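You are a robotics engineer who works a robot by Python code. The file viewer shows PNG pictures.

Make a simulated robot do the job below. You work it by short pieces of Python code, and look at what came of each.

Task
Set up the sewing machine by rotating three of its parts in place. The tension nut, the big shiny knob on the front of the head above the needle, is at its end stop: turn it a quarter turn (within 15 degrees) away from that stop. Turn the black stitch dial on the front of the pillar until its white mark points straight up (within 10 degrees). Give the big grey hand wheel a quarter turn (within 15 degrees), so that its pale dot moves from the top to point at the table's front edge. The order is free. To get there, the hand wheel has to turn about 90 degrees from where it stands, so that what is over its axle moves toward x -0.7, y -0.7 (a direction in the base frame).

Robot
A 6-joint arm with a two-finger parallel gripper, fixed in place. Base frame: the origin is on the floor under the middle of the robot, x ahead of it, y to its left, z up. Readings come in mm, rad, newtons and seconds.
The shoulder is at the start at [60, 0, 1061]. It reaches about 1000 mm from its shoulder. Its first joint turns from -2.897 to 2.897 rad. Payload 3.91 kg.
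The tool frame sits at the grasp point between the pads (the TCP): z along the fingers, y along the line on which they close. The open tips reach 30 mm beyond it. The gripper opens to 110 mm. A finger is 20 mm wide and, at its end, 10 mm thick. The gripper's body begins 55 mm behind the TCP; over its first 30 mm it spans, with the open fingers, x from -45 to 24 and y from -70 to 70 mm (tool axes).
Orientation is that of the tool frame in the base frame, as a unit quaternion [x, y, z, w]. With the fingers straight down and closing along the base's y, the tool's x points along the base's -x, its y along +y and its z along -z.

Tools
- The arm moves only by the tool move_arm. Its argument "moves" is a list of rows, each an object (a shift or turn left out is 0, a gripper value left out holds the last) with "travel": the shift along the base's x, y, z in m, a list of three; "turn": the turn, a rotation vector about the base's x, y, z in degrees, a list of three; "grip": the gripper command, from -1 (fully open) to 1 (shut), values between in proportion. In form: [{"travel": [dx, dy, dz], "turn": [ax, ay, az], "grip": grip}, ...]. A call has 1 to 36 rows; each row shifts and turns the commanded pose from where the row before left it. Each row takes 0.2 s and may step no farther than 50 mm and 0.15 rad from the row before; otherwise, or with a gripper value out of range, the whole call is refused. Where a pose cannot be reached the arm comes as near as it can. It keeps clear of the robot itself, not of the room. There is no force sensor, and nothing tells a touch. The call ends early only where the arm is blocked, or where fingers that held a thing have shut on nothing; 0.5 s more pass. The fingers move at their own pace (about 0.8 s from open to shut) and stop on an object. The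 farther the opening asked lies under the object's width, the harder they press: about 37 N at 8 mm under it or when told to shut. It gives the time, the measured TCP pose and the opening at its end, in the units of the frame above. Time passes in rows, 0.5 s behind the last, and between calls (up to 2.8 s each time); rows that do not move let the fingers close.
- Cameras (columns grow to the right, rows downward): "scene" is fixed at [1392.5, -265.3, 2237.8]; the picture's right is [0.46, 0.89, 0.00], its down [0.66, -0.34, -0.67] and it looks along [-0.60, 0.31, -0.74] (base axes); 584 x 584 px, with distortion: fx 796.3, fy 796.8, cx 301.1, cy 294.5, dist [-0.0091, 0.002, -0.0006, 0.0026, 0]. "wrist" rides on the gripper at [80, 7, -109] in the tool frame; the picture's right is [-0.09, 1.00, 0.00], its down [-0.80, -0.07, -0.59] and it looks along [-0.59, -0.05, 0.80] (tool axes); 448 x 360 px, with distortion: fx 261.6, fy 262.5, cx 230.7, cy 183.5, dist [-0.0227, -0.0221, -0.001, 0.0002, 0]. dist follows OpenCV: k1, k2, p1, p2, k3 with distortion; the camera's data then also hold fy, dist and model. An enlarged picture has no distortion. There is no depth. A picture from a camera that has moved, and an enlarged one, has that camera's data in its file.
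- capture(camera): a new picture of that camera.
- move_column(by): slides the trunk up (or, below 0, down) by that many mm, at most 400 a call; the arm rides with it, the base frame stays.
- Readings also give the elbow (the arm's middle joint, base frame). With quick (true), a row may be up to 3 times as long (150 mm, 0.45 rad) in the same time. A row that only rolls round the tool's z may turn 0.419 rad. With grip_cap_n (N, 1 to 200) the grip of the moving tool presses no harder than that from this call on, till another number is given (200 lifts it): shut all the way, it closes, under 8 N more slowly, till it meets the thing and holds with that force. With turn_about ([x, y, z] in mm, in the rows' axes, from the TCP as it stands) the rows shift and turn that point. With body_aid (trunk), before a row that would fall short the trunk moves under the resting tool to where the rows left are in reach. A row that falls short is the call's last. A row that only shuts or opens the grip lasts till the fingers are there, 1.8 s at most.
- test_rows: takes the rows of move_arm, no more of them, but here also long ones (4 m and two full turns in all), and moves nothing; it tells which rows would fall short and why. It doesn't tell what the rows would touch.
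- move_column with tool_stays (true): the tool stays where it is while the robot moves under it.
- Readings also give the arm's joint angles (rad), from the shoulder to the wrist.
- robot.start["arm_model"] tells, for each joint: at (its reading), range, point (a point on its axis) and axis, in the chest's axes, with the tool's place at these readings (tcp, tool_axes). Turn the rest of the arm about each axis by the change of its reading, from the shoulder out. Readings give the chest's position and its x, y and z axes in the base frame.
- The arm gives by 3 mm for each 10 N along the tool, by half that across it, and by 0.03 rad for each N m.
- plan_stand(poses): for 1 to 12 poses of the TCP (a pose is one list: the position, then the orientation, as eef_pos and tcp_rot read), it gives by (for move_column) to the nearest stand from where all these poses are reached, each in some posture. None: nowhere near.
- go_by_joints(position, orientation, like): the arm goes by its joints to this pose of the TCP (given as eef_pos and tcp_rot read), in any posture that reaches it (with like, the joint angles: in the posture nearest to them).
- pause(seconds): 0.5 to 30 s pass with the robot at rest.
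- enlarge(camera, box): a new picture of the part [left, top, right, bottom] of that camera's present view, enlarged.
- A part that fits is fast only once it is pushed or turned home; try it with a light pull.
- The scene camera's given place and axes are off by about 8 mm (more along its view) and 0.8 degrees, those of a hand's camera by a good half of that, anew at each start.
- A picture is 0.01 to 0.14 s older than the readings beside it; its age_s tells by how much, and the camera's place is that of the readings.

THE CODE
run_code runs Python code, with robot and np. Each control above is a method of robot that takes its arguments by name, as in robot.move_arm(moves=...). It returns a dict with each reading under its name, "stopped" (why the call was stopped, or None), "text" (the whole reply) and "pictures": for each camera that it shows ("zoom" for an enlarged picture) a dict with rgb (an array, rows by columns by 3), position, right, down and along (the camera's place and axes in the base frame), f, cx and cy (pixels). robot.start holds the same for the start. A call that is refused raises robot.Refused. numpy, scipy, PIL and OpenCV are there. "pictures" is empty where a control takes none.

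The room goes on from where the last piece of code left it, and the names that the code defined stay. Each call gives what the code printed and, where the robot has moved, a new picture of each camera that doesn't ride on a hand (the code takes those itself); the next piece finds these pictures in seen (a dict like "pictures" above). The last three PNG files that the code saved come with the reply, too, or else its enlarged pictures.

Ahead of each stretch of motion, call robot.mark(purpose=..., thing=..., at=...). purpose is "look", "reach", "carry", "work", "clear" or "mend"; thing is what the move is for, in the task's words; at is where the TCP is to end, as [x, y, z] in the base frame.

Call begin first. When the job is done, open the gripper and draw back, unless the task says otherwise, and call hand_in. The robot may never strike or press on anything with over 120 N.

Request:
begin()

```text
The code runs in /workdir/runs/start0.
t: 0.0
eef_pos: [173.3, 313.5, 1180.8]
tcp_rot: [0.0, 1.0, 0.0, 0.0]
grip_width: 110.1
joint angles: [-1.417, 0.068, 0.0, 1.662, 0.0, 1.41, 1.417]
elbow: [57.1, -20.8, 1496.9]
trunk travel left (down, up): [-476.0, 64.0]
chest position: [-1.8, 0.3, 1060.0]
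chest axes: [[1.0, 0.0004, 0.0003], [-0.0004, 1.0, -0.0007], [-0.0003, 0.0007, 1.0]]
at 0 s; pictures: scene
```

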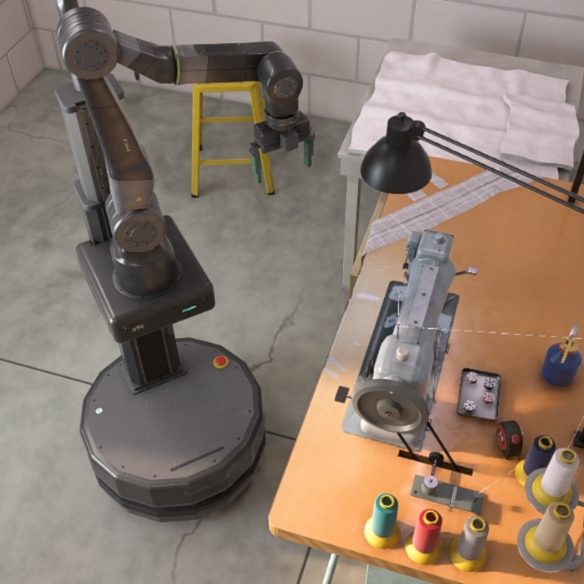

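```python
print(robot.start.keys())
print(robot.start['arm_model'])
from PIL import Image
r=robot.enlarge(camera='scene',box=[320,210,500,450])
print(r['text'])
z=r['pictures']['zoom']; print({k:v for k,v in z.items() if k!='rgb'}, z['rgb'].shape)
Image.fromarray(z['rgb']).save('a.png')
r=robot.capture(camera='wrist')
w=r['pictures']['wrist']; print({k:v for k,v in w.items() if k!='rgb'})
Image.fromarray(w['rgb']).save('b.png')
s=robot.start['pictures']['scene']; print({k:v for k,v in s.items() if k!='rgb'})
```

```text
dict_keys(['stopped', 'text', 't', 'eef_pos', 'tcp_rot', 'grip_width', 'joint angles', 'elbow', 'trunk travel left (down, up)', 'chest position', 'chest axes', 'pictures', 'arm_model'])
{'at': [-1.41791, 0.06859, 0.0, 1.66243, 0.0, 1.41058, 1.41756], 'range': [[-2.86234, 2.86234], [-1.46608, 2.05949], [0.0, 0.0], [0.03491, 2.6529], [-2.86234, 2.86234], [-2.00713, 2.00713], [-3.00197, 3.00197]], 'point': [[60.3, -0.6, -179.9], [60.3, -0.7, 0.1], [61.7, 7.9, 128.8], [57.4, -21.2, 432.5], [73.5, 83.4, 364.8], [174.6, 312.4, 325.9], [174.6, 312.4, 255.9]], 'axis': [[-0.0003, 0.0007, -1.0], [-0.9883, 0.1523, 0.0004], [0.0, 0.0, 0.0], [-0.9883, 0.1523, 0.0004], [0.1503, 0.9758, -0.1589], [-0.9883, 0.1523, 0.0004], [-0.0003, 0.0007, -1.0]], 'slides': [False, False, False, False, False, False, False], 'tcp': [174.5, 312.5, 120.9], 'tool_axes': [[-1.0, -0.0004, 0.0003], [-0.0004, 1.0, 0.0007], [-0.0003, 0.0007, -1.0]]}
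2.43 times; it has an f, cx and cy of its own
{'position': array([1392.5, -265.3, 2237.8]), 'right': array([0.4628, 0.8865, 0.    ]), 'down': array([ 0.6558, -0.3424, -0.6728]), 'along': array([-0.5964,  0.3114, -0.7398]), 'f': 1938.1, 'cx': 27.3, 'cy': 205.4, 'age_s': 0.036} (584, 584, 3)
{'position': array([  94.4,  319.6, 1290.3]), 'right': array([ 0.0868,  0.9962, -0.002 ]), 'down': array([ 0.8007, -0.0686,  0.595 ]), 'along': array([ 0.5926, -0.0533, -0.8036]), 'f': 261.6, 'cx': 230.7, 'cy': 183.5, 'fy': 262.5, 'dist': array([-0.0227, -0.0221, -0.001 ,  0.0002,  0.    ]), 'model': 'radial', 'age_s': 0.018}
{'position': array([1392.5, -265.3, 2237.8]), 'right': array([0.4628, 0.8865, 0.    ]), 'down': array([ 0.6558, -0.3424, -0.6728]), 'along': array([-0.5964,  0.3114, -0.7398]), 'f': 796.3, 'cx': 301.1, 'cy': 294.5, 'fy': 796.8, 'dist': array([-0.0091,  0.002 , -0.0006,  0.0026,  0.    ]), 'model': 'radial', 'age_s': 0.036}
at 0 s; pictures: a.png, b.png
```

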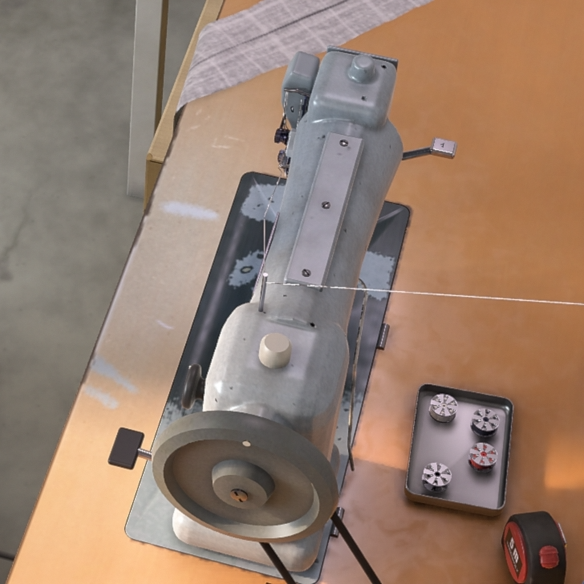

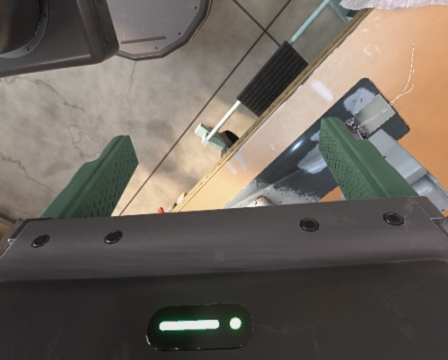

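```python
import cv2
from scipy.spatial.transform import Rotation as R
def ray(c,u,v):
    x=(u-c['cx'])/c['f']; y=(v-c['cy'])/c.get('fy',c['f'])
    if 'dist' in c:
        K=np.array([[c['f'],0,c['cx']],[0,c.get('fy',c['f']),c['cy']],[0,0,1]])
        x,y=cv2.undistortPoints(np.array([[[u,v]]],float),K,np.array(c['dist'],float))[0,0]
    d=np.array(c['along'])+x*np.array(c['right'])+y*np.array(c['down'])
    return np.array(c['position'],float), d/np.linalg.norm(d)
def proj(c,P):
    d=np.array(P,float)-np.array(c['position'])
    x=d@np.array(c['right']);y=d@np.array(c['down']);z=d@np.array(c['along'])
    x=x/z;y=y/z
    if 'dist' in c:
        k1,k2,p1,p2,k3=c['dist'];r2=x*x+y*y;k=1+k1*r2+k2*r2*r2+k3*r2**3
        x,y=x*k+2*p1*x*y+p2*(r2+2*x*x), y*k+p1*(r2+2*y*y)+2*p2*x*y
    return np.stack([c['cx']+c['f']*x, c['cy']+c.get('fy',c['f'])*y],-1)
def atz(c,u,v,z):
    o,d=ray(c,u,v); return o+d*(z-o[2])/d[2]
def tri(*obs):
    A=np.zeros((3,3));b=np.zeros(3)
    rs=[ray(*o) for o in obs]
    for o,d in rs:
        M=np.eye(3)-np.outer(d,d);A+=M;b+=M@o
    P=np.linalg.solve(A,b)
    return P,[float(np.linalg.norm(np.cross(P-o,d))) for o,d in rs]
def zoom(cam,box,name=None):
    z=robot.enlarge(camera=cam,box=box)['pictures']['zoom']
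    if name: Image.fromarray(z['rgb']).save(name)
    return z
np.set_printoptions(precision=3,suppress=True)
S0=s; W0=w
zs_wheel=zoom('scene',[335,350,435,450],'a.png')
zs_head=zoom('scene',[375,220,475,320],'b.png')
zw0=zoom('wrist',[220,40,448,230],'c.png')
```

```text
at 0 s; pictures: a.png, b.png, c.png
```

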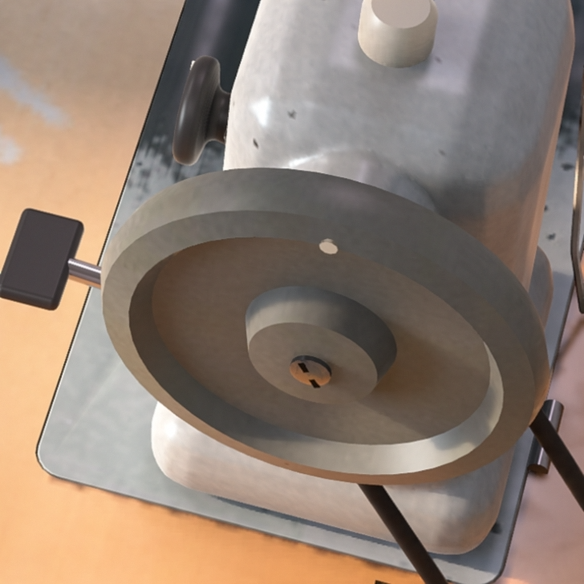

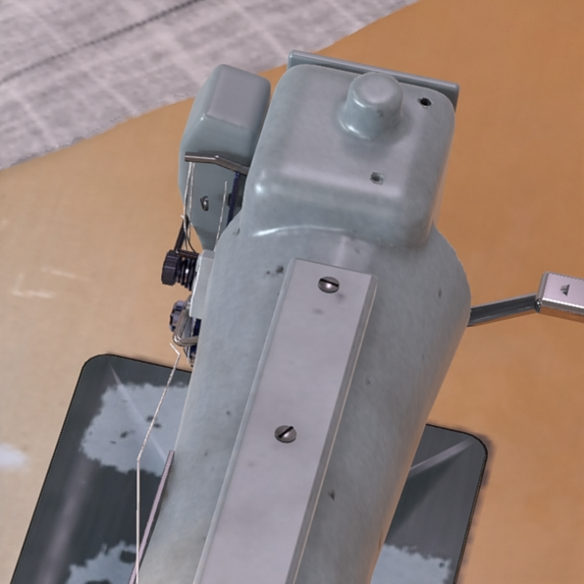

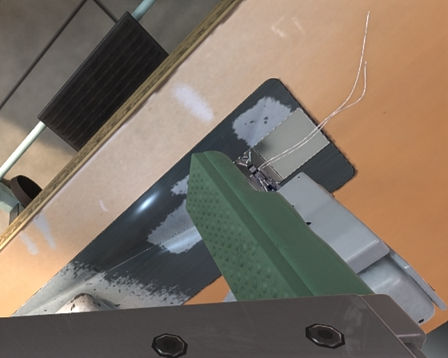

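```python
print(tri((zs_head,90,358),(zw0,275,78)))
print(tri((zs_head,485,437),(zw0,357,174)))
print(tri((z,190,210),(zw0,194,103)))
print(tri((z,116,378),(zw0,42,232)))
for zz in [760,780,800]:
    print(zz,[atz(z,*p,zz) for p in [(245,172),(410,205),(124,538),(318,580)]], atz(S0,270,525,zz), atz(S0,365,255,zz))
```

```text
(array([256.657, 582.338, 746.087]), [4.170773176609606, 4.170773176609351])
(array([379.528, 706.073, 750.681]), [4.00987959572012, 4.009879595720678])
(array([276.727, 499.425, 749.033]), [7.610157691366073, 7.610157691366069])
(array([431.38 , 319.952, 753.986]), [11.175887753905421, 11.175887753905437])
760 [array([264.743, 580.701, 760.   ]), array([383.239, 706.739, 760.   ]), array([596.344, 247.663, 760.   ]), array([712.538, 377.217, 760.   ])] [721.193  15.07  760.   ] [154.596 570.291 760.   ]
780 [array([280.006, 569.252, 780.   ]), array([396.898, 693.584, 780.   ]), array([607.119, 240.721, 780.   ]), array([721.74 , 368.521, 780.   ])] [730.278  11.275 780.   ] [171.349 558.982 780.   ]
800 [array([295.269, 557.802, 800.   ]), array([410.557, 680.429, 800.   ]), array([617.894, 233.778, 800.   ]), array([730.942, 359.825, 800.   ])] [739.363   7.481 800.   ] [188.103 547.673 800.   ]
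at 0 s; pictures: none, as the robot has not moved
```

```python
from scipy.optimize import least_squares
AM=robot.start['arm_model']
U=np.array([1,-1,0])/2**.5;B=np.array([1,1,0])/2**.5;Z=np.array([0,0,1.])
MF=np.stack([U,B,Z],1)
def m2b(p): return MF@np.array(p,float)
def b2m(p): return MF.T@np.array(p,float)
def atb(c,u,v,b):
    o,d=ray(c,u,v); return b2m(o+d*(b-o@B)/(d@B))
def fk(q,chest=(-1.8,0.3,1060.0),pts=False):
    Rm=np.eye(3);t=np.zeros(3);P=[]
    for i in range(7):
        a=np.array(AM['axis'][i]);p=np.array(AM['point'][i])
        P.append(Rm@p+t+chest)
        if np.linalg.norm(a)<.5: continue
        Ri=R.from_rotvec(a/np.linalg.norm(a)*(q[i]-AM['at'][i])).as_matrix()
        t=t+Rm@(p-Ri@p);Rm=Rm@Ri
    tcp=Rm@np.array(AM['tcp'])+t+chest
    Rt=Rm@np.array(AM['tool_axes']).T
    return (tcp,Rt,P) if pts else (tcp,Rt)
idx=[0,1,3,4,5,6]
lo=np.array(AM['range'])[idx,0];hi=np.array(AM['range'])[idx,1]
def ik(p,Rt,q0,chest=(-1.8,0.3,1060.0)):
    def f(x):
        q=np.zeros(7);q[idx]=x
        a,b=fk(q,chest)
        return np.r_[a-p,200*R.from_matrix(b@Rt.T).as_rotvec()]
    r=least_squares(f,np.clip(np.array(q0)[idx],lo+1e-4,hi-1e-4),bounds=(lo,hi))
    q=np.zeros(7);q[idx]=r.x
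    return q,np.linalg.norm(r.fun)
def allik(p,Rt,chest=(-1.8,0.3,1060.0),n=25):
    rng=np.random.default_rng(0);out=[]
    for i in range(n):
        q0=np.zeros(7);q0[idx]=rng.uniform(lo,hi);q0[0]=-0.8;q0[1]=0.6;q0[3]=1.8
        q,e=ik(p,Rt,q0,chest)
        if e<1 and not any(np.abs(q-o).max()<.05 for o in out): out.append(q)
    return out
def ori(pitch=0,roll=0,yaw=0):
    # tool z along B, pitched down; roll 0 = camera above; +roll = clockwise seen from the robot
    R0=np.stack([Z,U,B],1)
    return R.from_rotvec(Z*np.radians(yaw)).as_matrix()@R.from_rotvec(-U*np.radians(pitch)).as_matrix()@R0@R.from_rotvec([0,0,np.radians(roll)]).as_matrix()
print(np.linalg.det(ori()),ori(30))
for b in [673,683,693]:
    print('screw',atb(zs_wheel,310,373,b),'dot',atb(zs_wheel,328,246,b),'cap',atb(z,275,343,b),'top knob',atb(zs_head,375,92,b))
for b in [600,610,620,630]:
    print(b,'dial',atb(zs_wheel,195,110,b),'nut',atb(zs_head,177,320,b),'small',atb(zs_head,172,267,b))
for b in [540,560,580]: print('lever',atb(zs_wheel,40,258,b))
for roll in [-135,-90,-45,0,45,90,135,180]:
    print(roll,'nut',allik(m2b([-140,620,900]),ori(0,roll)))
    print(roll,'dial',allik(m2b([160,610,880]),ori(0,roll)))
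zl=zoom('scene',[330,80,584,334],'a.png')
zn=zoom('scene',[385,250,425,290],'b.png')
zg=zoom('scene',[220,60,350,190],'c.png')
```

```text
0.9999999999999999 [[ 0.354  0.707  0.612]
 [ 0.354 -0.707  0.612]
 [ 0.866  0.    -0.5  ]]
screw [ 72.656 673.    612.751] dot [ 73.542 673.    704.697] cap [-51.875 673.    707.743] top knob [-589.462  673.     607.403]
screw [161.296 683.    743.749] dot [162.11  683.    828.283] cap [ 46.804 683.    831.084] top knob [-447.447  683.     738.833]
screw [249.936 693.    874.748] dot [250.679 693.    951.87 ] cap [145.483 693.    954.425] top knob [-305.432  693.     870.263]
600 dial [ -8.879 600.    661.477] nut [-501.258  600.     505.161] small [-449.768  600.     594.411]
610 dial [ 51.061 610.    741.473] nut [-416.33  610.    593.09] small [-367.454  610.     677.81 ]
620 dial [111.001 620.    821.469] nut [-331.403  620.     681.018] small [-285.139  620.     761.209]
630 dial [170.941 630.    901.465] nut [-246.476  630.     768.947] small [-202.825  630.     844.609]
lever [  3.26  540.    544.588]
lever [ 94.213 560.    676.329]
lever [185.167 580.    808.071]
-135 nut [array([-1.367,  1.183,  0.   ,  1.632,  0.606, -1.299,  0.601]), array([-1.088,  1.206,  0.   ,  1.776, -2.836,  1.419, -2.405])]
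-135 dial [array([-0.319,  1.236,  0.   ,  1.719,  2.668,  1.404, -2.272]), array([-0.64 ,  1.253,  0.   ,  1.82 , -0.146, -1.502,  0.795])]
-90 nut [array([-1.088,  1.206,  0.   ,  1.776, -2.836,  1.419, -1.619]), array([-1.367,  1.184,  0.   ,  1.632,  0.606, -1.299,  1.387])]
-90 dial [array([-0.64 ,  1.253,  0.   ,  1.82 , -0.146, -1.502,  1.58 ]), array([-0.319,  1.236,  0.   ,  1.719,  2.668,  1.404, -1.487])]
-45 nut [array([-1.367,  1.184,  0.   ,  1.632,  0.606, -1.299,  2.172]), array([-1.088,  1.207,  0.   ,  1.776, -2.836,  1.419, -0.834])]
-45 dial [array([-0.64 ,  1.253,  0.   ,  1.82 , -0.146, -1.502,  2.366]), array([-0.319,  1.236,  0.   ,  1.719,  2.668,  1.404, -0.701])]
0 nut [array([-1.088,  1.207,  0.   ,  1.776, -2.836,  1.419, -0.048]), array([-1.367,  1.184,  0.   ,  1.632,  0.606, -1.299,  2.957])]
0 dial [array([-0.319,  1.236,  0.   ,  1.719,  2.668,  1.404,  0.084])]
45 nut [array([-1.088,  1.207,  0.   ,  1.776, -2.835,  1.419,  0.737]), array([-1.367,  1.184,  0.   ,  1.632,  0.607, -1.299, -2.541])]
45 dial [array([-0.64 ,  1.253,  0.   ,  1.82 , -0.146, -1.502, -2.347]), array([-0.319,  1.236,  0.   ,  1.719,  2.668,  1.404,  0.869])]
90 nut [array([-1.088,  1.206,  0.   ,  1.776, -2.835,  1.419,  1.522]), array([-1.367,  1.183,  0.   ,  1.632,  0.607, -1.299, -1.755])]
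90 dial [array([-0.319,  1.236,  0.   ,  1.719,  2.668,  1.404,  1.655]), array([-0.64 ,  1.253,  0.   ,  1.82 , -0.146, -1.502, -1.561])]
135 nut [array([-1.088,  1.206,  0.   ,  1.776, -2.836,  1.419,  2.308]), array([-1.367,  1.183,  0.   ,  1.632,  0.607, -1.299, -0.97 ])]
135 dial [array([-0.319,  1.236,  0.   ,  1.719,  2.668,  1.404,  2.44 ]), array([-0.64 ,  1.253,  0.   ,  1.82 , -0.146, -1.502, -0.776])]
180 nut [array([-1.367,  1.183,  0.   ,  1.632,  0.606, -1.299, -0.184])]
180 dial [array([-0.64 ,  1.253,  0.   ,  1.82 , -0.146, -1.502,  0.009])]
at 0 s; pictures: a.png, b.png, c.png
```

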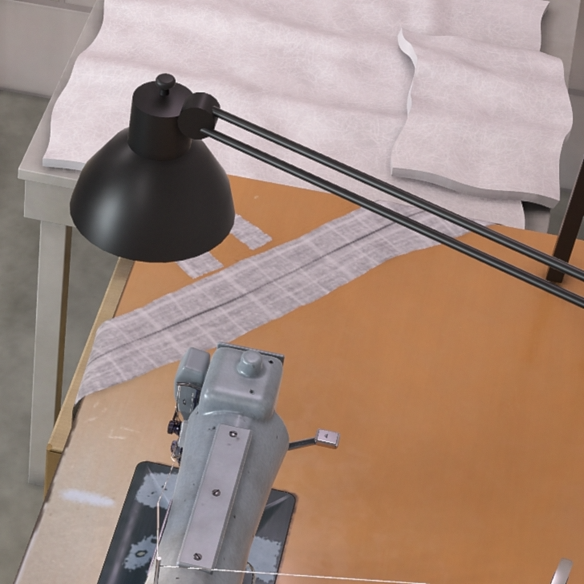

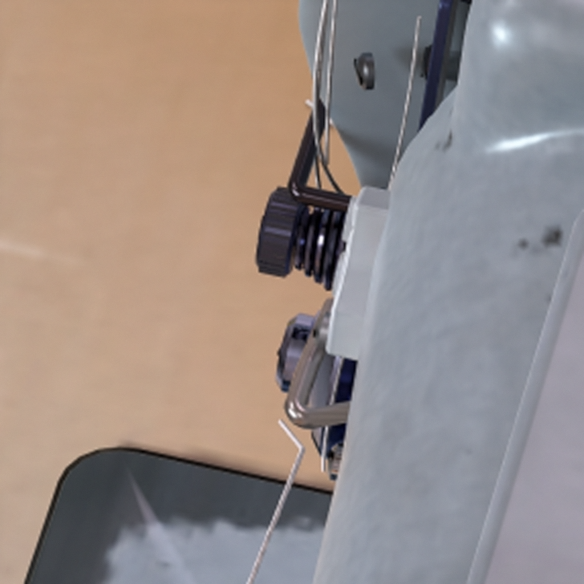

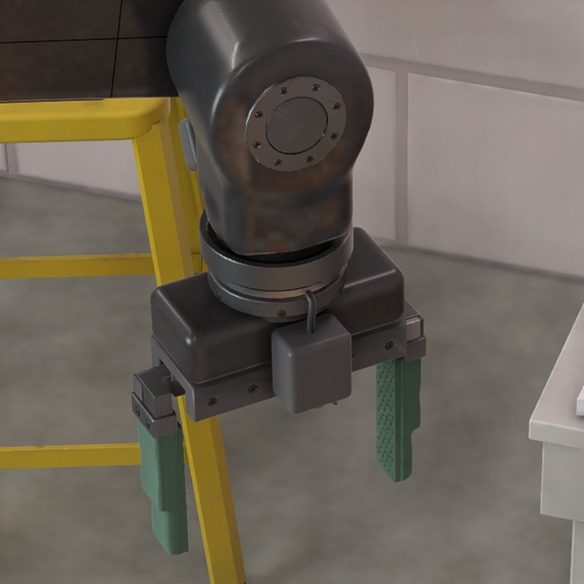

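```python
print('needle',b2m(atz(zw0,247,162,758)))
for sg in [-1,1]:
    print(proj(zg,np.array([173.3,313.5+sg*60,1150.8])))
zw1=zoom('wrist',[340,100,448,208],'a.png')
for d in [1400,1500,1600,1700,1800,1900]:
    o,dd=ray(zl,152,205);print(d,b2m(o+d*dd),83/zl['f']*d)
q0=np.array(robot.start['joint angles'])
p1=m2b([-125,450,900]);R1=ori(0,-90)
print(allik(p1,R1))
q1,e=ik(p1,R1,[-1.4,1.1,0,2,.6,-1.3,1.4]);print(q1,e)
for t in np.linspace(0,1,11):
    p,Rt,P=fk(q0+(q1-q0)*t,pts=True);print(round(t,1),b2m(p+30*Rt[:,2]),b2m(P[5]),b2m(P[3]))
print([atz(S0,*p,880) for p in [(77,243),(170,217),(214,288),(112,322)]])
print([b2m(atz(S0,*p,750)) for p in [(270,525),(365,255)]])
```

```text
needle [-150.506  641.787  758.   ]
[144.97  533.394]
[369.231 459.81 ]
1400 [  89.149  628.382 1366.903] 63.44526344526345
1500 [  11.785  616.334 1304.696] 67.97706797706797
1600 [ -65.578  604.287 1242.489] 72.50887250887251
1700 [-142.942  592.239 1180.282] 77.04067704067704
1800 [-220.306  580.191 1118.075] 81.57248157248158
1900 [-297.67   568.143 1055.868] 86.1042861042861
[array([-1.25 ,  1.279,  0.   ,  2.209, -2.652,  1.879, -1.411]), array([-1.634,  1.232,  0.   ,  1.995,  0.851, -1.627,  1.634])]
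[-1.634  1.232  0.     1.995  0.851 -1.627  1.634] 3.509601280319374e-13
0.0 [ -98.947  343.622 1151.243] [ -98.562  343.31  1386.242] [  54.229   24.32  1492.488]
0.1 [-159.514  381.277 1098.417] [-122.9    363.018 1329.828] [  23.981   64.574 1491.996]
0.2 [-210.659  413.148 1050.143] [-142.738  374.289 1271.732] [  -7.75   103.175 1485.661]
0.3 [-248.344  441.525 1006.312] [-157.642  377.556 1213.45 ] [ -40.465  139.565 1473.568]
0.4 [-269.73   467.225  966.788] [-167.36   373.45  1156.397] [ -73.631  173.237 1455.881]
0.5 [-273.536  489.504  932.109] [-171.823  362.769 1101.867] [-106.685  203.744 1432.839]
0.6 [-260.421  506.457  903.862] [-171.148  346.434 1050.995] [-139.05   230.705 1404.754]
0.7 [-233.241  515.711  884.511] [-165.623  325.451 1004.734] [-170.142  253.812 1372.005]
0.8 [-197.021  515.144  876.66 ] [-155.689  300.861  963.835] [-199.382  272.83  1335.036]
0.9 [-158.474  503.391  881.958] [-141.915  273.71   928.831] [-226.207  287.604 1294.346]
1.0 [-125.  480.  900.] [-124.972  245.     900.038] [-250.081  298.057 1250.488]
[array([-108.078, -102.76 ,  880.   ]), array([-90.657, 134.486, 880.   ]), array([186.129, 136.197, 880.   ]), array([ 175.647, -107.798,  880.   ])]
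[array([494.751, 518.746, 750.   ]), array([-303.862,  510.647,  750.   ])]
at 0 s; pictures: a.png
```

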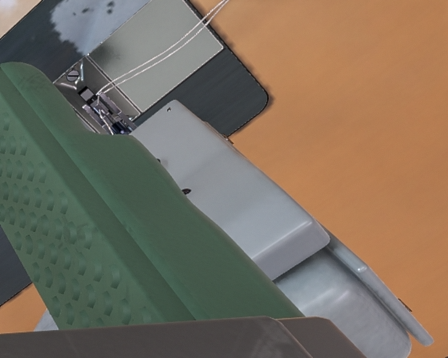

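```python
p1=m2b([-120,470,900]);R1=ori(0,-90)
q1,e=ik(p1,R1,q1);print(q1,e)
robot.mark(purpose='reach',thing='tension nut',at=p1.tolist())
r=robot.go_by_joints(position=p1.tolist(),orientation=R.from_matrix(R1).as_quat().tolist(),like=q1.tolist())
print(r['text']);last=r
def cap(name=None,sc=2):
    w=robot.capture(camera='wrist')['pictures']['wrist']
    if name: Image.fromarray(w['rgb']).resize((448*sc,360*sc),Image.LANCZOS).save(name)
    return w
W1=cap('a.png')
```

```text
[-1.577  1.221  0.     1.972  0.792 -1.606  1.606] 2.3165274053729093e-13
t: 5.1
eef_pos: [246.3, 417.8, 900.4]
tcp_rot: [0.27, 0.653, 0.654, 0.269]
grip_width: 110.1
joint angles: [-1.581, 1.225, 0.0, 1.976, 0.794, -1.614, 1.616]
elbow: [54.6, 387.5, 1255.7]
trunk travel left (down, up): [-476.0, 64.0]
chest position: [-0.3, 1.8, 1060.0]
chest axes: [[1.0, 0.0, 0.0004], [0.0, 1.0, -0.0018], [-0.0004, 0.0018, 1.0]]
at 5 s; pictures: scene, a.png
```

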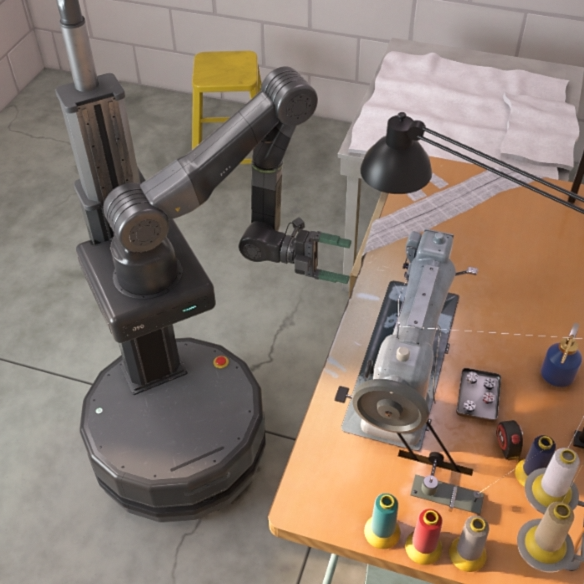

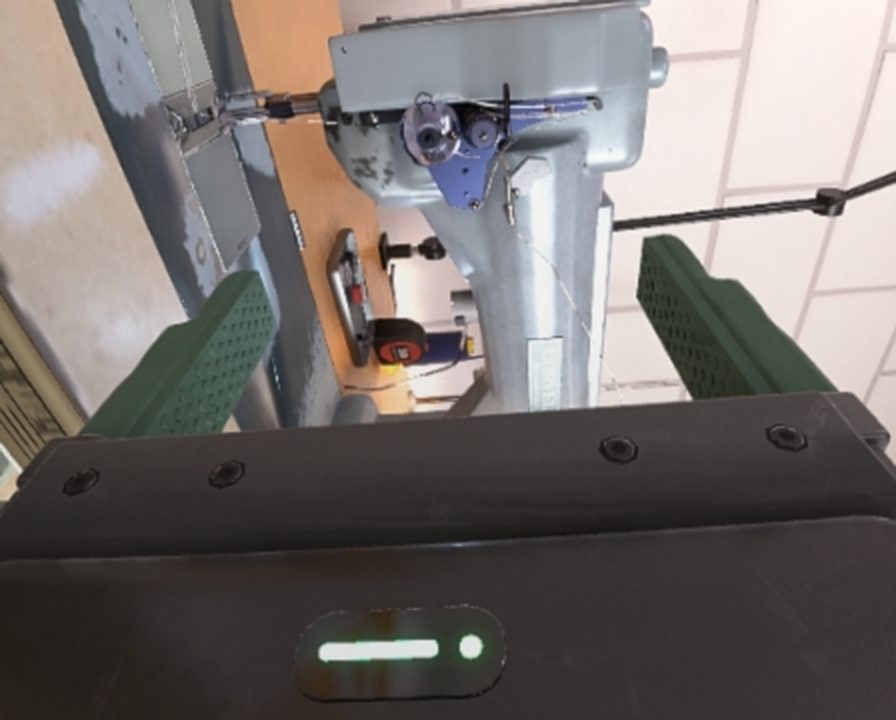

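```python
st1=last
zw1=zoom('wrist',[188,35,268,99]);Image.fromarray(zw1['rgb']).resize((896,720),Image.LANCZOS).save('a.png')
zw1b=zoom('wrist',[150,0,350,160]);Image.fromarray(zw1b['rgb']).resize((896,720),Image.LANCZOS).save('b.png')
zg1=zoom('scene',[270,200,370,300],'c.png')
print(zw1['rgb'].shape,{k:v for k,v in zw1.items() if k!='rgb'})
```

```text
(358, 448, 3) {'position': array([115.1, 395.3, 906.9]), 'right': array([ 0.062, -0.062,  0.996]), 'down': array([ 0.149, -0.986, -0.071]), 'along': array([ 0.987,  0.153, -0.052]), 'f': 1441.9, 'cx': 239.1, 'cy': 823.3, 'age_s': 0.035}
at 5 s; pictures: a.png, b.png, c.png
```

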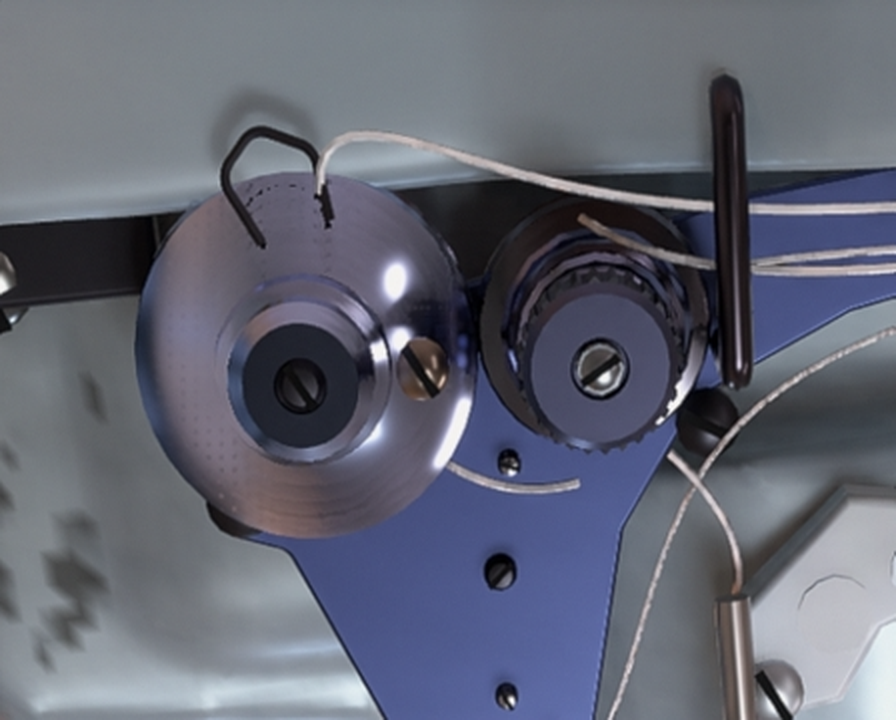

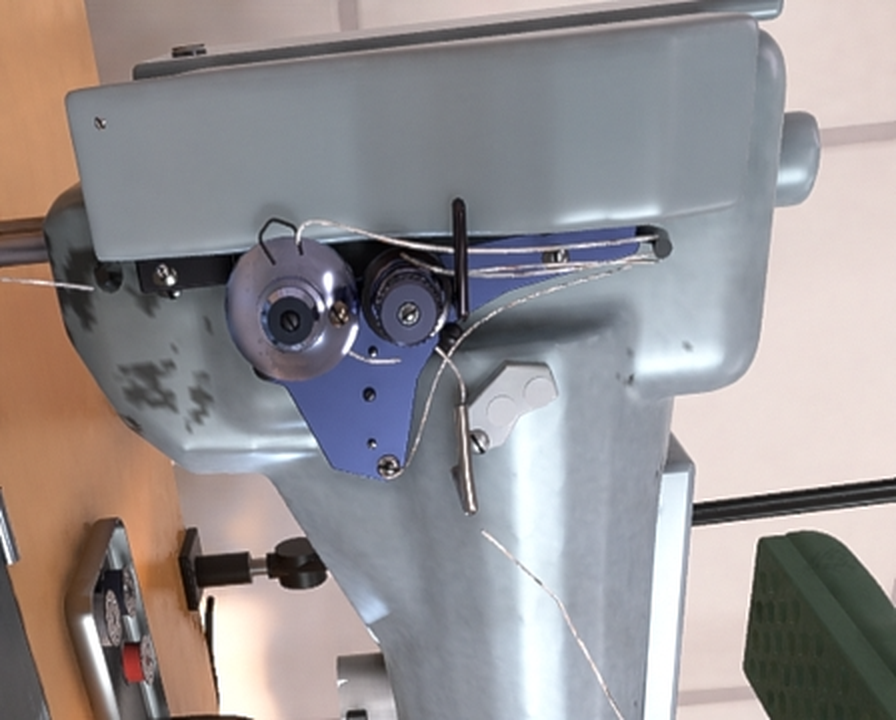

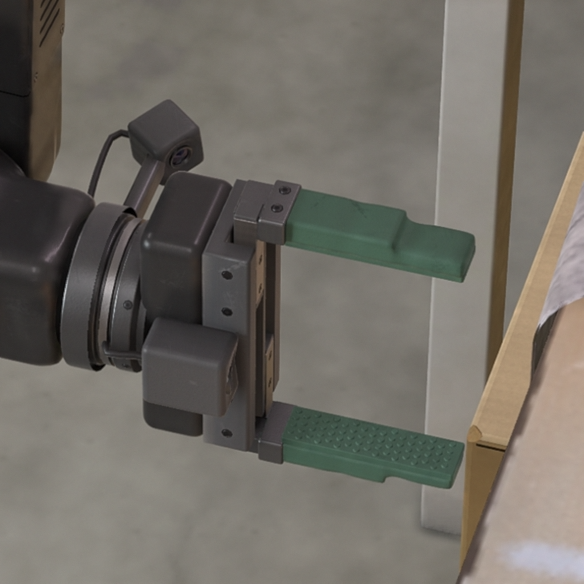

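```python
def zoom2(cam,box,name):
    z=zoom(cam,box)
    h,w=z['rgb'].shape[:2]
    z2=dict(z);z2['rgb']=np.array(Image.fromarray(z['rgb']).resize((2*w,2*h),Image.LANCZOS))
    z2['f']=z['f']*2;z2['cx']=z['cx']*2+.5;z2['cy']=z['cy']*2+.5
    Image.fromarray(z2['rgb']).save(name);return z2
zfL=zoom2('wrist',[80,120,160,184],'a.png')
zfR=zoom2('wrist',[300,105,380,169],'b.png')
zg1b=zoom2('scene',[305,228,365,288],'c.png')
def pose(r): return np.array(r['eef_pos'],float),R.from_quat(r['tcp_rot']).as_matrix()
p,Rt=pose(st1)
for c,sg in [(zfL,-1),(zfR,1)]:
    print([proj(c,p+Rt@np.array([x,sg*y,30])) for x,y in [(10,55),(-10,55),(10,65)]])
for sg in [-1,1]:
    print([proj(zg1b,p+Rt@np.array([x,sg*y,30])) for x,y in [(10,55),(-10,55),(10,65),(-10,65)]])
print(Rt.T@(W1['position']-p),[Rt.T@W1[k] for k in ['right','down','along']])
p,Rt=pose(robot.start)
print(Rt.T@(W0['position']-p),[Rt.T@W0[k] for k in ['right','down','along']])
print(st1['tcp_rot'],robot.start['tcp_rot'])
```

```text
[array([644.795, 255.411]), array([747.778, 563.731]), array([463.892, 269.699])]
[array([286.366, 257.449]), array([239.938, 588.837]), array([482.786, 241.935])]
[array([784.234, 897.773]), array([ 741.963, 1009.7  ]), array([781.048, 953.094]), array([ 738.918, 1064.959])]
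[array([820.972, 259.927]), array([777.078, 372.368]), array([824.473, 199.136]), array([780.425, 311.606])]
[  77.212    6.441 -108.438] [array([-0.086,  0.996,  0.001]), array([-0.801, -0.069, -0.595]), array([-0.592, -0.052,  0.804])]
[  78.9    6.1 -109.5] [array([-0.087,  0.996,  0.002]), array([-0.801, -0.069, -0.595]), array([-0.593, -0.053,  0.804])]
[0.27, 0.653, 0.654, 0.269] [0.0, 1.0, 0.0, 0.0]
at 5 s; pictures: a.png, b.png, c.png
```

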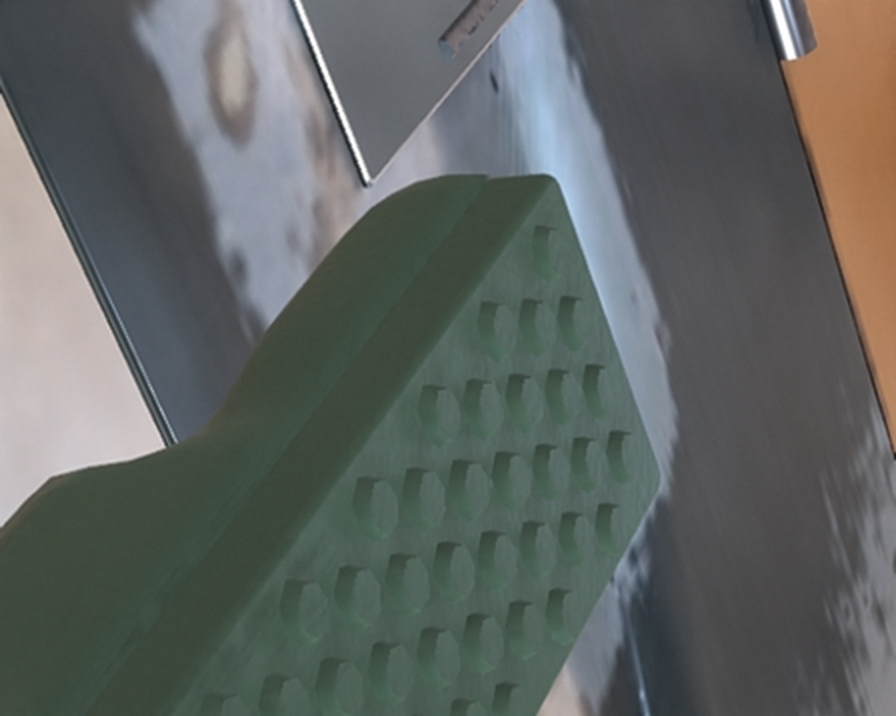

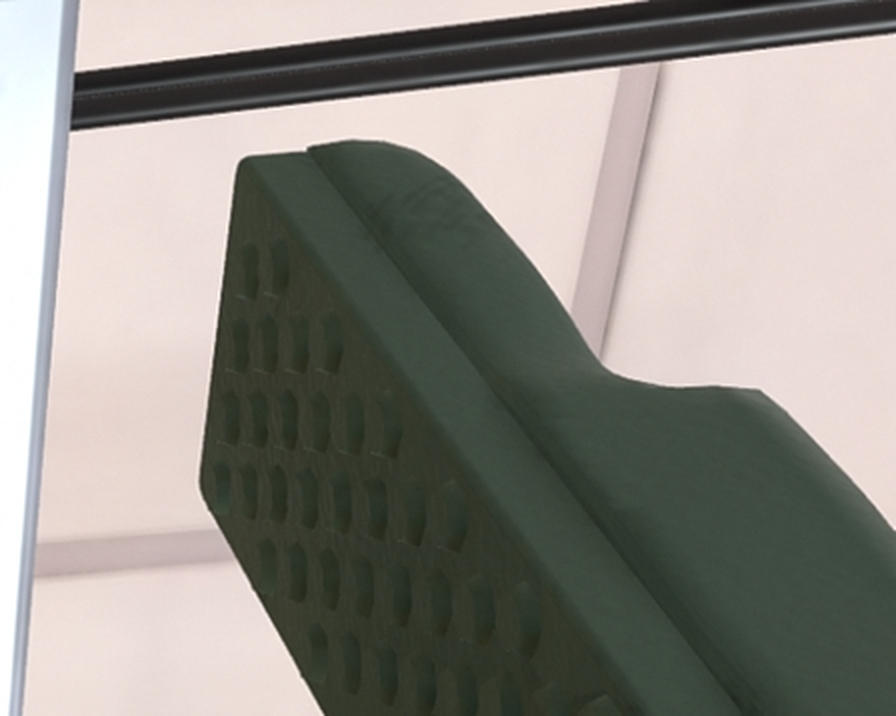

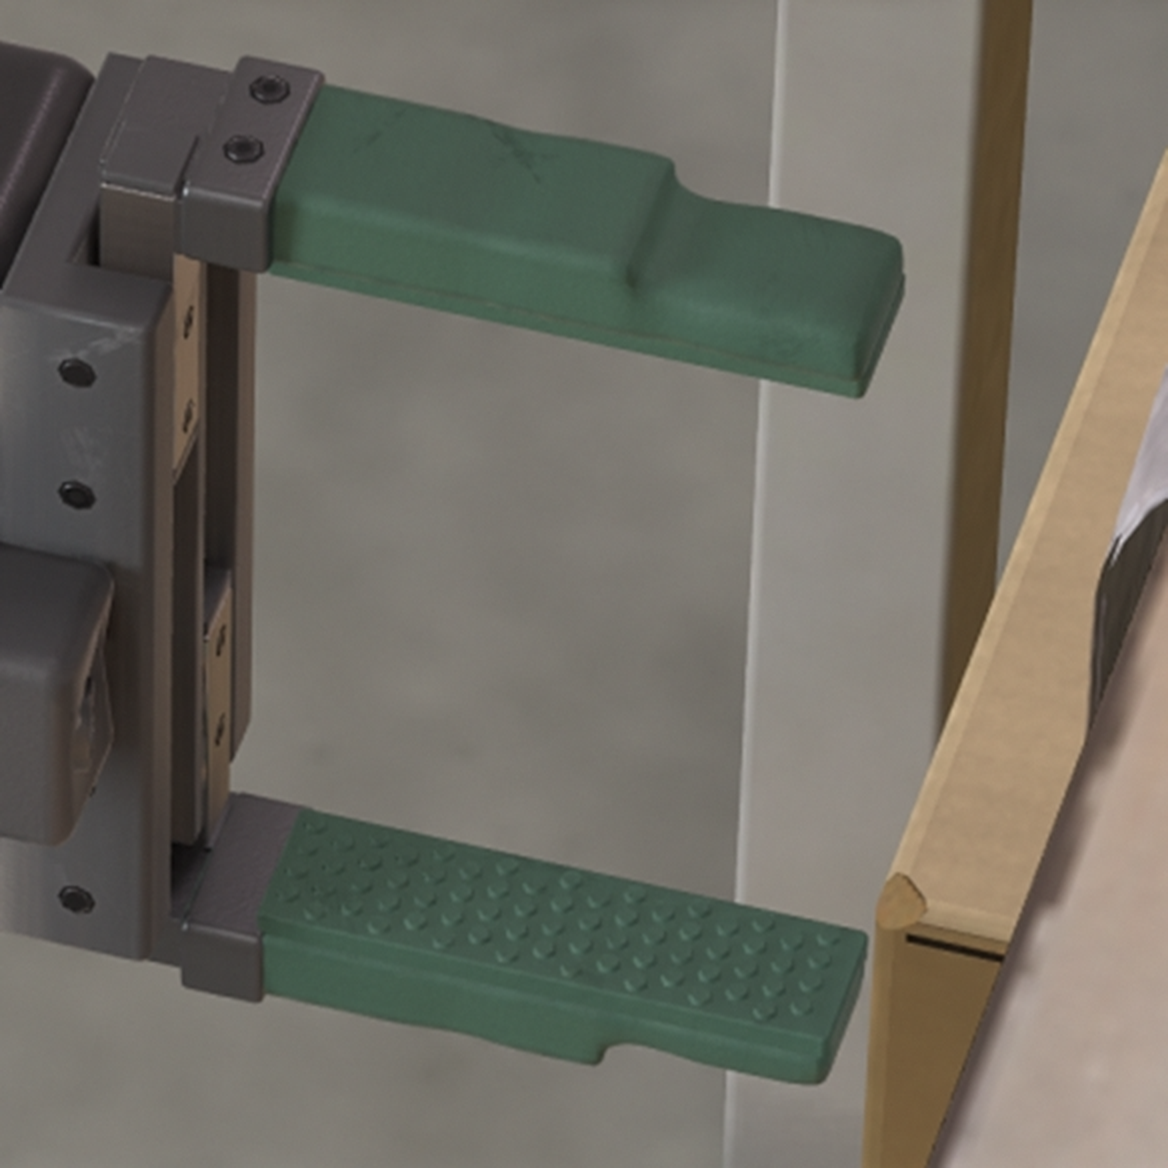

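```python
rc=robot.capture(camera='wrist');print(rc['text'],rc.keys(),rc['pictures']['wrist']['position'])
def up2(z):
    z2=dict(z);z2['f']=z['f']*2;z2['cx']=z['cx']*2+.5;z2['cy']=z['cy']*2+.5
    h,w=z['rgb'].shape[:2];z2['rgb']=np.array(Image.fromarray(z['rgb']).resize((2*w,2*h),Image.LANCZOS));return z2
zw1x=up2(zw1);zw1bx=up2(zw1b)
def cor(c,x):
    M=np.stack([c['right'],c['down'],c['along']],1);u_,_,v_=np.linalg.svd(M);M=u_@v_
    d=dict(c);d['position']=np.array(c['position'])+M@x[:3]
    M2=M@R.from_rotvec(np.radians(x[3:6])).as_matrix()
    d['right'],d['down'],d['along']=M2.T;return d
def iss(c): return c['position'][2]>2000
Mc=np.array([[-0.0865,0.9962,0.0015],[-0.8008,-0.0688,-0.595],[-0.5925,-0.0527,0.8038]]).T
u_,_,v_=np.linalg.svd(Mc);Mc=u_@v_
def toolof(c):
    M=np.stack([c['right'],c['down'],c['along']],1);u_,_,v_=np.linalg.svd(M);M=u_@v_
    Rt=M@Mc.T;return np.array(c['position'])-Rt@np.array([80,7,-109.]),Rt
print(toolof(W0)[0],robot.start['eef_pos'],toolof(W1)[0],st1['eef_pos'])
def tp(c,l):
    p,Rt=toolof(c);return p+Rt@np.array(l,float)
known=[(zfL,tp(W1,[10,-55,30]),(555,172),4),(zfL,tp(W1,[-10,-55,30]),(662,490),4),(zfR,tp(W1,[10,55,30]),(238,156),4),(zfR,tp(W1,[-10,55,30]),(198,492),4),
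(zg1b,tp(W1,[10,-55,30]),(868,932),5),(zg1b,tp(W1,[-10,-55,30]),(826,1043),5),(zg1b,tp(W1,[10,55,30]),(905,288),5),(zg1b,tp(W1,[-10,55,30]),(862,399),5),
(zg,tp(W0,[10,55,30]),(376,464),3),(zg,tp(W0,[-10,55,30]),(397,483),3),(zg,tp(W0,[-10,-55,30]),(188,549),3)]
pts={'small':[(zw1x,600,370,3),(zn,264,230,4)],'hub':[(zw1x,300,386,3),(zn,283,353,5)],
'wtip':[(zw1x,727,78,5),(zn,318,102,5)],'wbend':[(zw1x,737,378,5),(zn,296,188,5)],
'bedFL':[(zs_head,90,358,6),(zw0,275,78,2)],'bedRL':[(zs_head,485,437,6),(zw0,357,174,2)],
'paint':[(z,190,210,4),(zw0,194,103,3),(W1,25,91,4)]}
def BA():
    global xs,xw,P3
    names=list(pts);P0=[tri(*[o[:3] for o in pts[n]])[0] for n in names]
    def f(x):
        xs,xw=x[:6],x[6:12];res=list(xs/np.array([6,6,10,.6,.6,.6]))+list(xw/np.array([3.5,3.5,5,.35,.35,.35]))
        for c,P,uv,s in known: res+=list((proj(cor(c,xs if iss(c) else xw),P)-uv)/s)
        for i,n in enumerate(names):
            for c,u,v,s in pts[n]: res+=list((proj(cor(c,xs if iss(c) else xw),x[12+3*i:15+3*i])-(u,v))/s)
        return np.array(res)
    r=least_squares(f,np.r_[np.zeros(12),np.ravel(P0)])
    xs,xw=r.x[:6],r.x[6:12];C=np.linalg.inv(r.jac.T@r.jac)
    P3={n:r.x[12+3*i:15+3*i] for i,n in enumerate(names)}
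    print('xs',xs,'xw',xw);print('res',np.round(r.fun,1))
    for i,n in enumerate(names): print(n,b2m(P3[n]),np.sqrt(np.diag(MF.T@C[12+3*i:15+3*i,12+3*i:15+3*i]@MF)))
def cc(c): return cor(c,xs if iss(c) else xw)
BA()
```

```text
taken dict_keys(['stopped', 'text', 'taken', 'pictures']) [115.1 395.3 906.9]
[ 174.41   312.52  1181.313] [173.3, 313.5, 1180.8] [248.671 416.286 899.941] [246.3, 417.8, 900.4]
xs [ -5.871   2.928 -14.954   0.109  -0.166  -0.087] xw [3.198 6.384 5.572 0.078 0.03  0.349]
res [-1.   0.5 -1.5  0.2 -0.3 -0.1  0.9  1.8  1.1  0.2  0.1  1.  -0.6 -0.5
  1.   0.2  0.  -0.9 -0.4  1.7  0.2 -1.   0.2 -1.   0.5  1.1  0.4  1.2
 -1.  -1.8 -1.6 -0.5 -0.1 -0.2  0.1 -0.1 -0.2  0.4  0.  -0.  -0.   0.1
 -0.3  0.3  0.3 -1.   0.5 -0.6 -0.5  1.4  0.7 -0.5 -0.6 -0.2  0.  -0.
 -0.  -0.  -0.2  0.2  0.  -0.   0.1 -0.2]
small [-130.844  625.906  915.372] [0.59  0.826 0.419]
hub [-130.707  631.638  889.135] [0.617 0.953 0.435]
wtip [-151.419  629.314  927.217] [0.646 0.97  0.522]
wbend [-128.288  630.239  927.537] [0.693 0.967 0.553]
bedFL [-221.267  589.085  761.424] [2.546 2.182 4.041]
bedRL [-221.817  761.176  764.468] [2.816 2.491 3.832]
paint [-150.09   545.221  760.771] [1.949 3.014 3.412]
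at 5 s; pictures: none, as the robot has not moved
```

```python
def rect(c,center,half=30,sc=16,name=None,e1=U,e2=Z,circles=()):
    n=int(2*half*sc);g=(np.arange(n)+.5)/sc-half
    X,Y=np.meshgrid(g,-g);P=np.array(center)+X[...,None]*e1+Y[...,None]*e2
    uv=proj(cc(c),P).astype(np.float32)
    im=cv2.remap(c['rgb'],uv[...,0],uv[...,1],cv2.INTER_CUBIC)
    for rr in circles: cv2.circle(im,(n//2,n//2),int(round(rr*sc)),(0,255,0),1)
    if name: Image.fromarray(im).save(name)
    return im
def circ(im,c,center,rad,axis=B,col=(0,255,0)):
    a=np.linspace(0,2*np.pi,90);e1=np.cross(axis,Z);e1/=np.linalg.norm(e1);e2=np.cross(e1,axis)
    uv=proj(cc(c),center+rad*(np.cos(a)[:,None]*e1+np.sin(a)[:,None]*e2))
    cv2.polylines(im,[np.round(uv*16).astype(np.int32)],True,col,1,cv2.LINE_AA,4)
znx=up2(zn)
for c,n in [(zw1x,'a.png'),(znx,'b.png')]:
    im=c['rgb'].copy()
    for d,rr in [(0,5.1),(1.3,6.5),(6.3,7.5),(10.5,15.3)]: circ(im,c,P3['hub']+B*d,rr)
    for d,rr in [(0,6),(1,7),(5,7),(15,10.3)]: circ(im,c,P3['small']+B*d,rr,col=(255,255,0))
    Image.fromarray(im).save(n)
im=znx['rgb'][300:1000,400:800].astype(float);im=(255*(im/255)**.6).astype(np.uint8);Image.fromarray(im).resize((640,1120),Image.LANCZOS).save('c.png')
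```

```text
at 5 s; pictures: a.png, b.png, c.png
```

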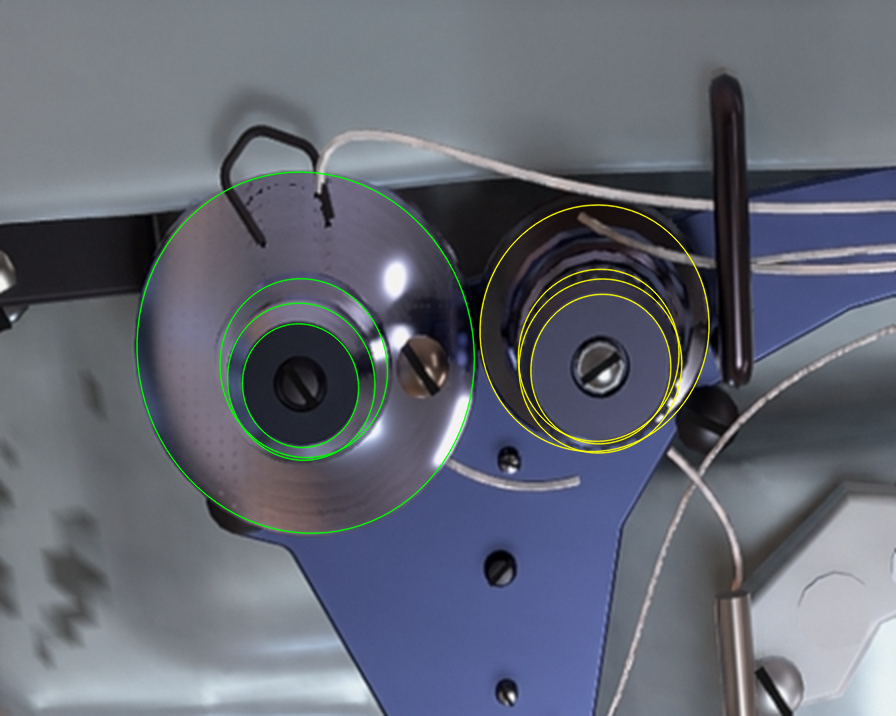

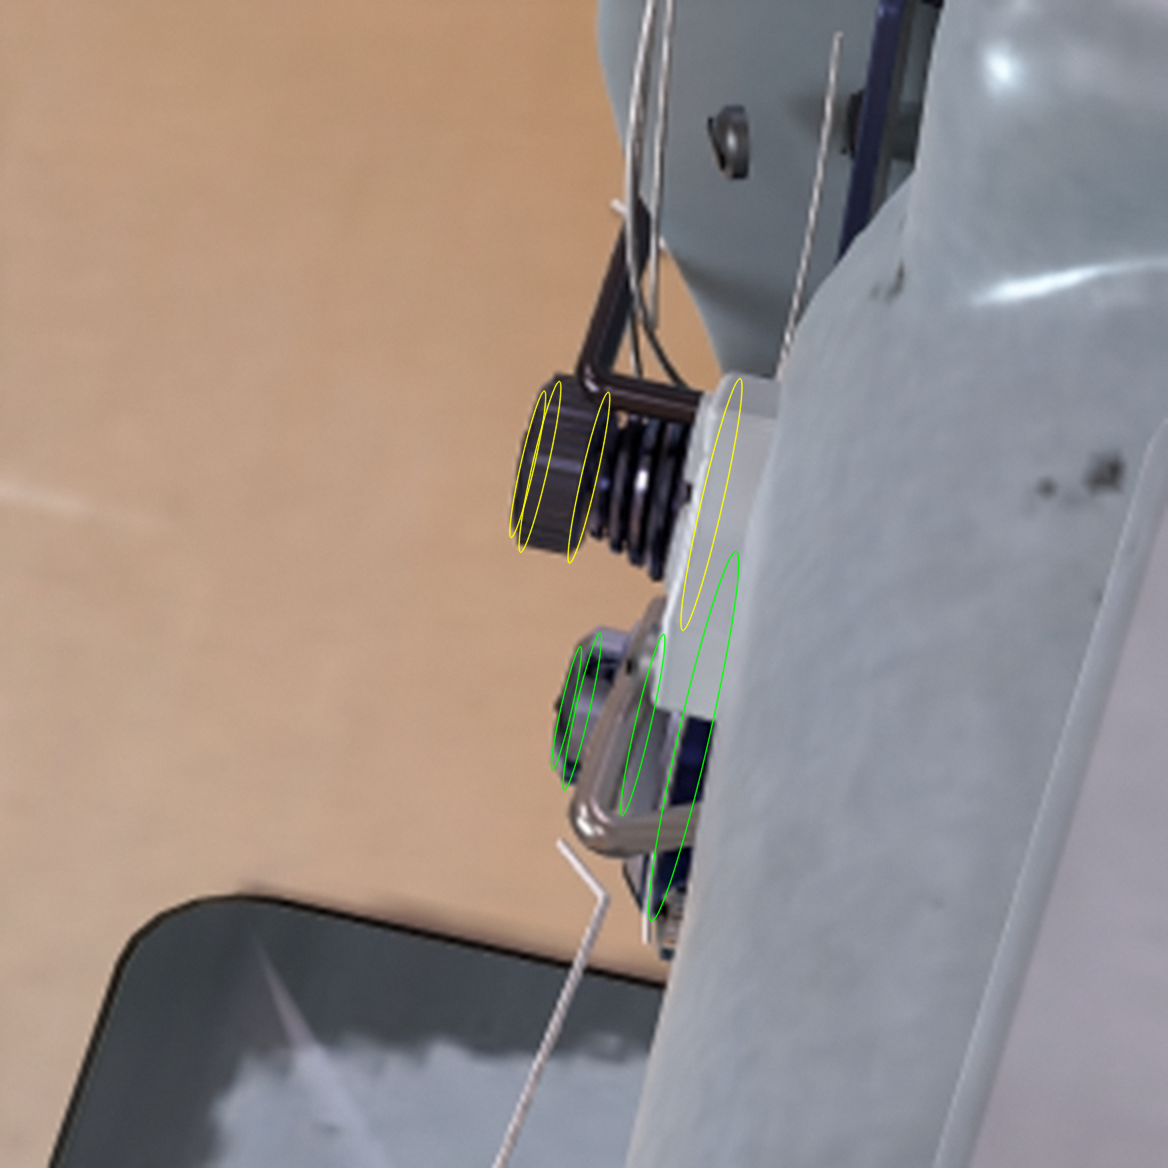

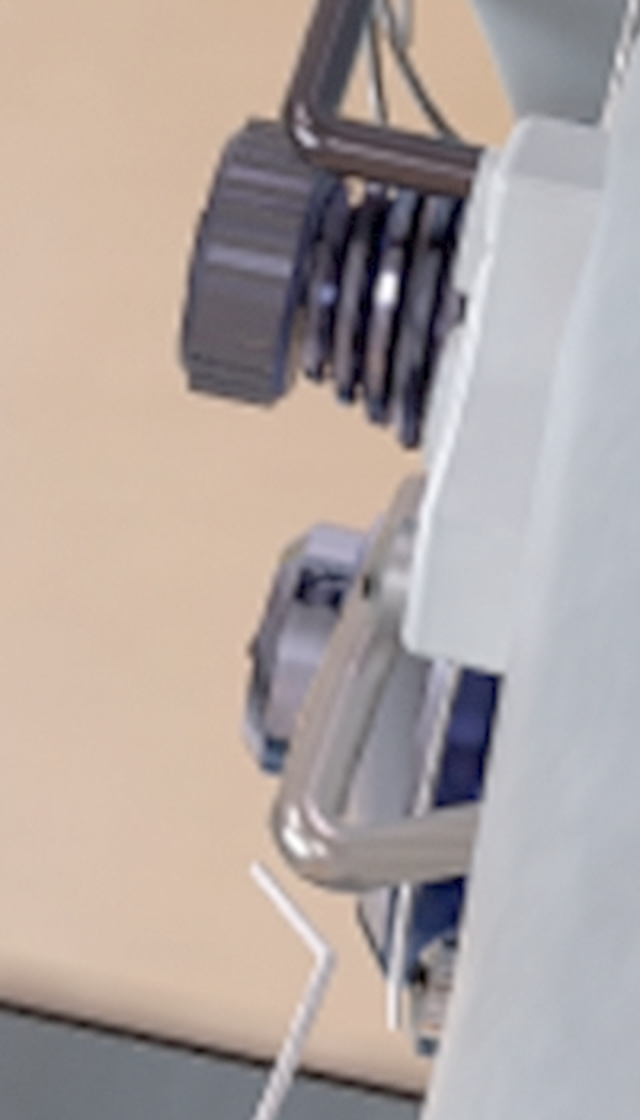

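```python
cmdP=p1.copy();cmdR=R1.copy()
def g_(w): return float(np.clip(1-2*w/110,-1,1))
def prof(n):
    if n<=2: return np.ones(n)/n
    w=np.minimum(1,np.minimum(np.arange(n)+.8,n-np.arange(n)-.2)/2.0);return w/w.sum()
def line(p0,R0,p,Rt,v=35,w=7.5,grip=None):
    d=np.array(p)-p0;rv=np.degrees(R.from_matrix(Rt@R0.T).as_rotvec());n=1
    while prof(n).max()*np.linalg.norm(d)>v or prof(n).max()*np.linalg.norm(rv)>w: n+=1
    rows=[{'travel':(d*f/1000).tolist(),'turn':(rv*f).tolist()} for f in prof(n)]
    if grip is not None:
        for r_ in rows: r_['grip']=grip
    return rows
def go(p,Rt,v=35,w=7.5,grip=None,**k):
    global cmdP,cmdR,last
    last=robot.move_arm(moves=line(cmdP,cmdR,p,Rt,v,w,grip),**k)
    cmdP=np.array(p,float);cmdR=Rt;rep()
def rep():
    p,Rt=pose(last)
    print('stopped',last['stopped'],'t',last['t'],'cmd',b2m(cmdP),'meas',b2m(p),'rot err',b2m(np.degrees(R.from_matrix(Rt@cmdR.T).as_rotvec())),'grip',last['grip_width'],'q',last['joint angles'],'chest',last['chest position'])
R2=ori(0,-165);p2=P3['hub']-R2@np.array([-3,0,30+14])
print(robot.test_rows(moves=line(cmdP,cmdR,p2,R2,grip=g_(22)))['text'])
robot.mark(purpose='reach',thing='tension nut',at=p2.tolist())
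go(p2,R2,w=8.4,grip=g_(22));print(last['text'],last['pictures'].keys())
W2=cap('a.png');st2=last;print(b2m(toolof(W2)[0]))
def zat(cam,P,w,name,c0=None):
    c0=c0 or (S0 if cam=='scene' else cap())
    u,v=proj(cc(c0),P);h=w if cam=='scene' else w*360/448
    return zoom2(cam,[int(round(u-w/2)),int(round(v-h/2)),int(round(u-w/2))+int(w),int(round(v-h/2))+int(h)],name)
zw2=zat('wrist',P3['hub'],110,'b.png',W2)
zs2=zat('scene',P3['hub']-B*10,50,'c.png')
```

```text
every row is in reach
stopped None t 7.7 cmd [-131.484  587.638  886.237] meas [-132.441  586.969  885.6  ] rot err [-0.039 -0.212 -0.057] grip 21.9 q [-1.398, 1.216, 0.0, 1.71, 0.625, -1.396, 0.134] chest [-0.0, 2.0, 1060.1]
t: 7.7
eef_pos: [321.4, 508.7, 885.6]
tcp_rot: [-0.184, 0.683, 0.352, 0.613]
grip_width: 21.9
joint angles: [-1.398, 1.216, 0.0, 1.71, 0.625, -1.396, 0.134]
elbow: [127.5, 380.2, 1259.2]
joints allow a turn about the tool's z of: [2.793, -3.142]
trunk travel left (down, up): [-476.0, 64.0]
chest position: [-0.0, 2.0, 1060.1]
chest axes: [[1.0, 0.0, 0.0001], [0.0, 1.0, -0.002], [-0.0001, 0.002, 1.0]] dict_keys([])
[-129.846  587.178  886.609]
at 8 s; pictures: scene, a.png, b.png, c.png
```

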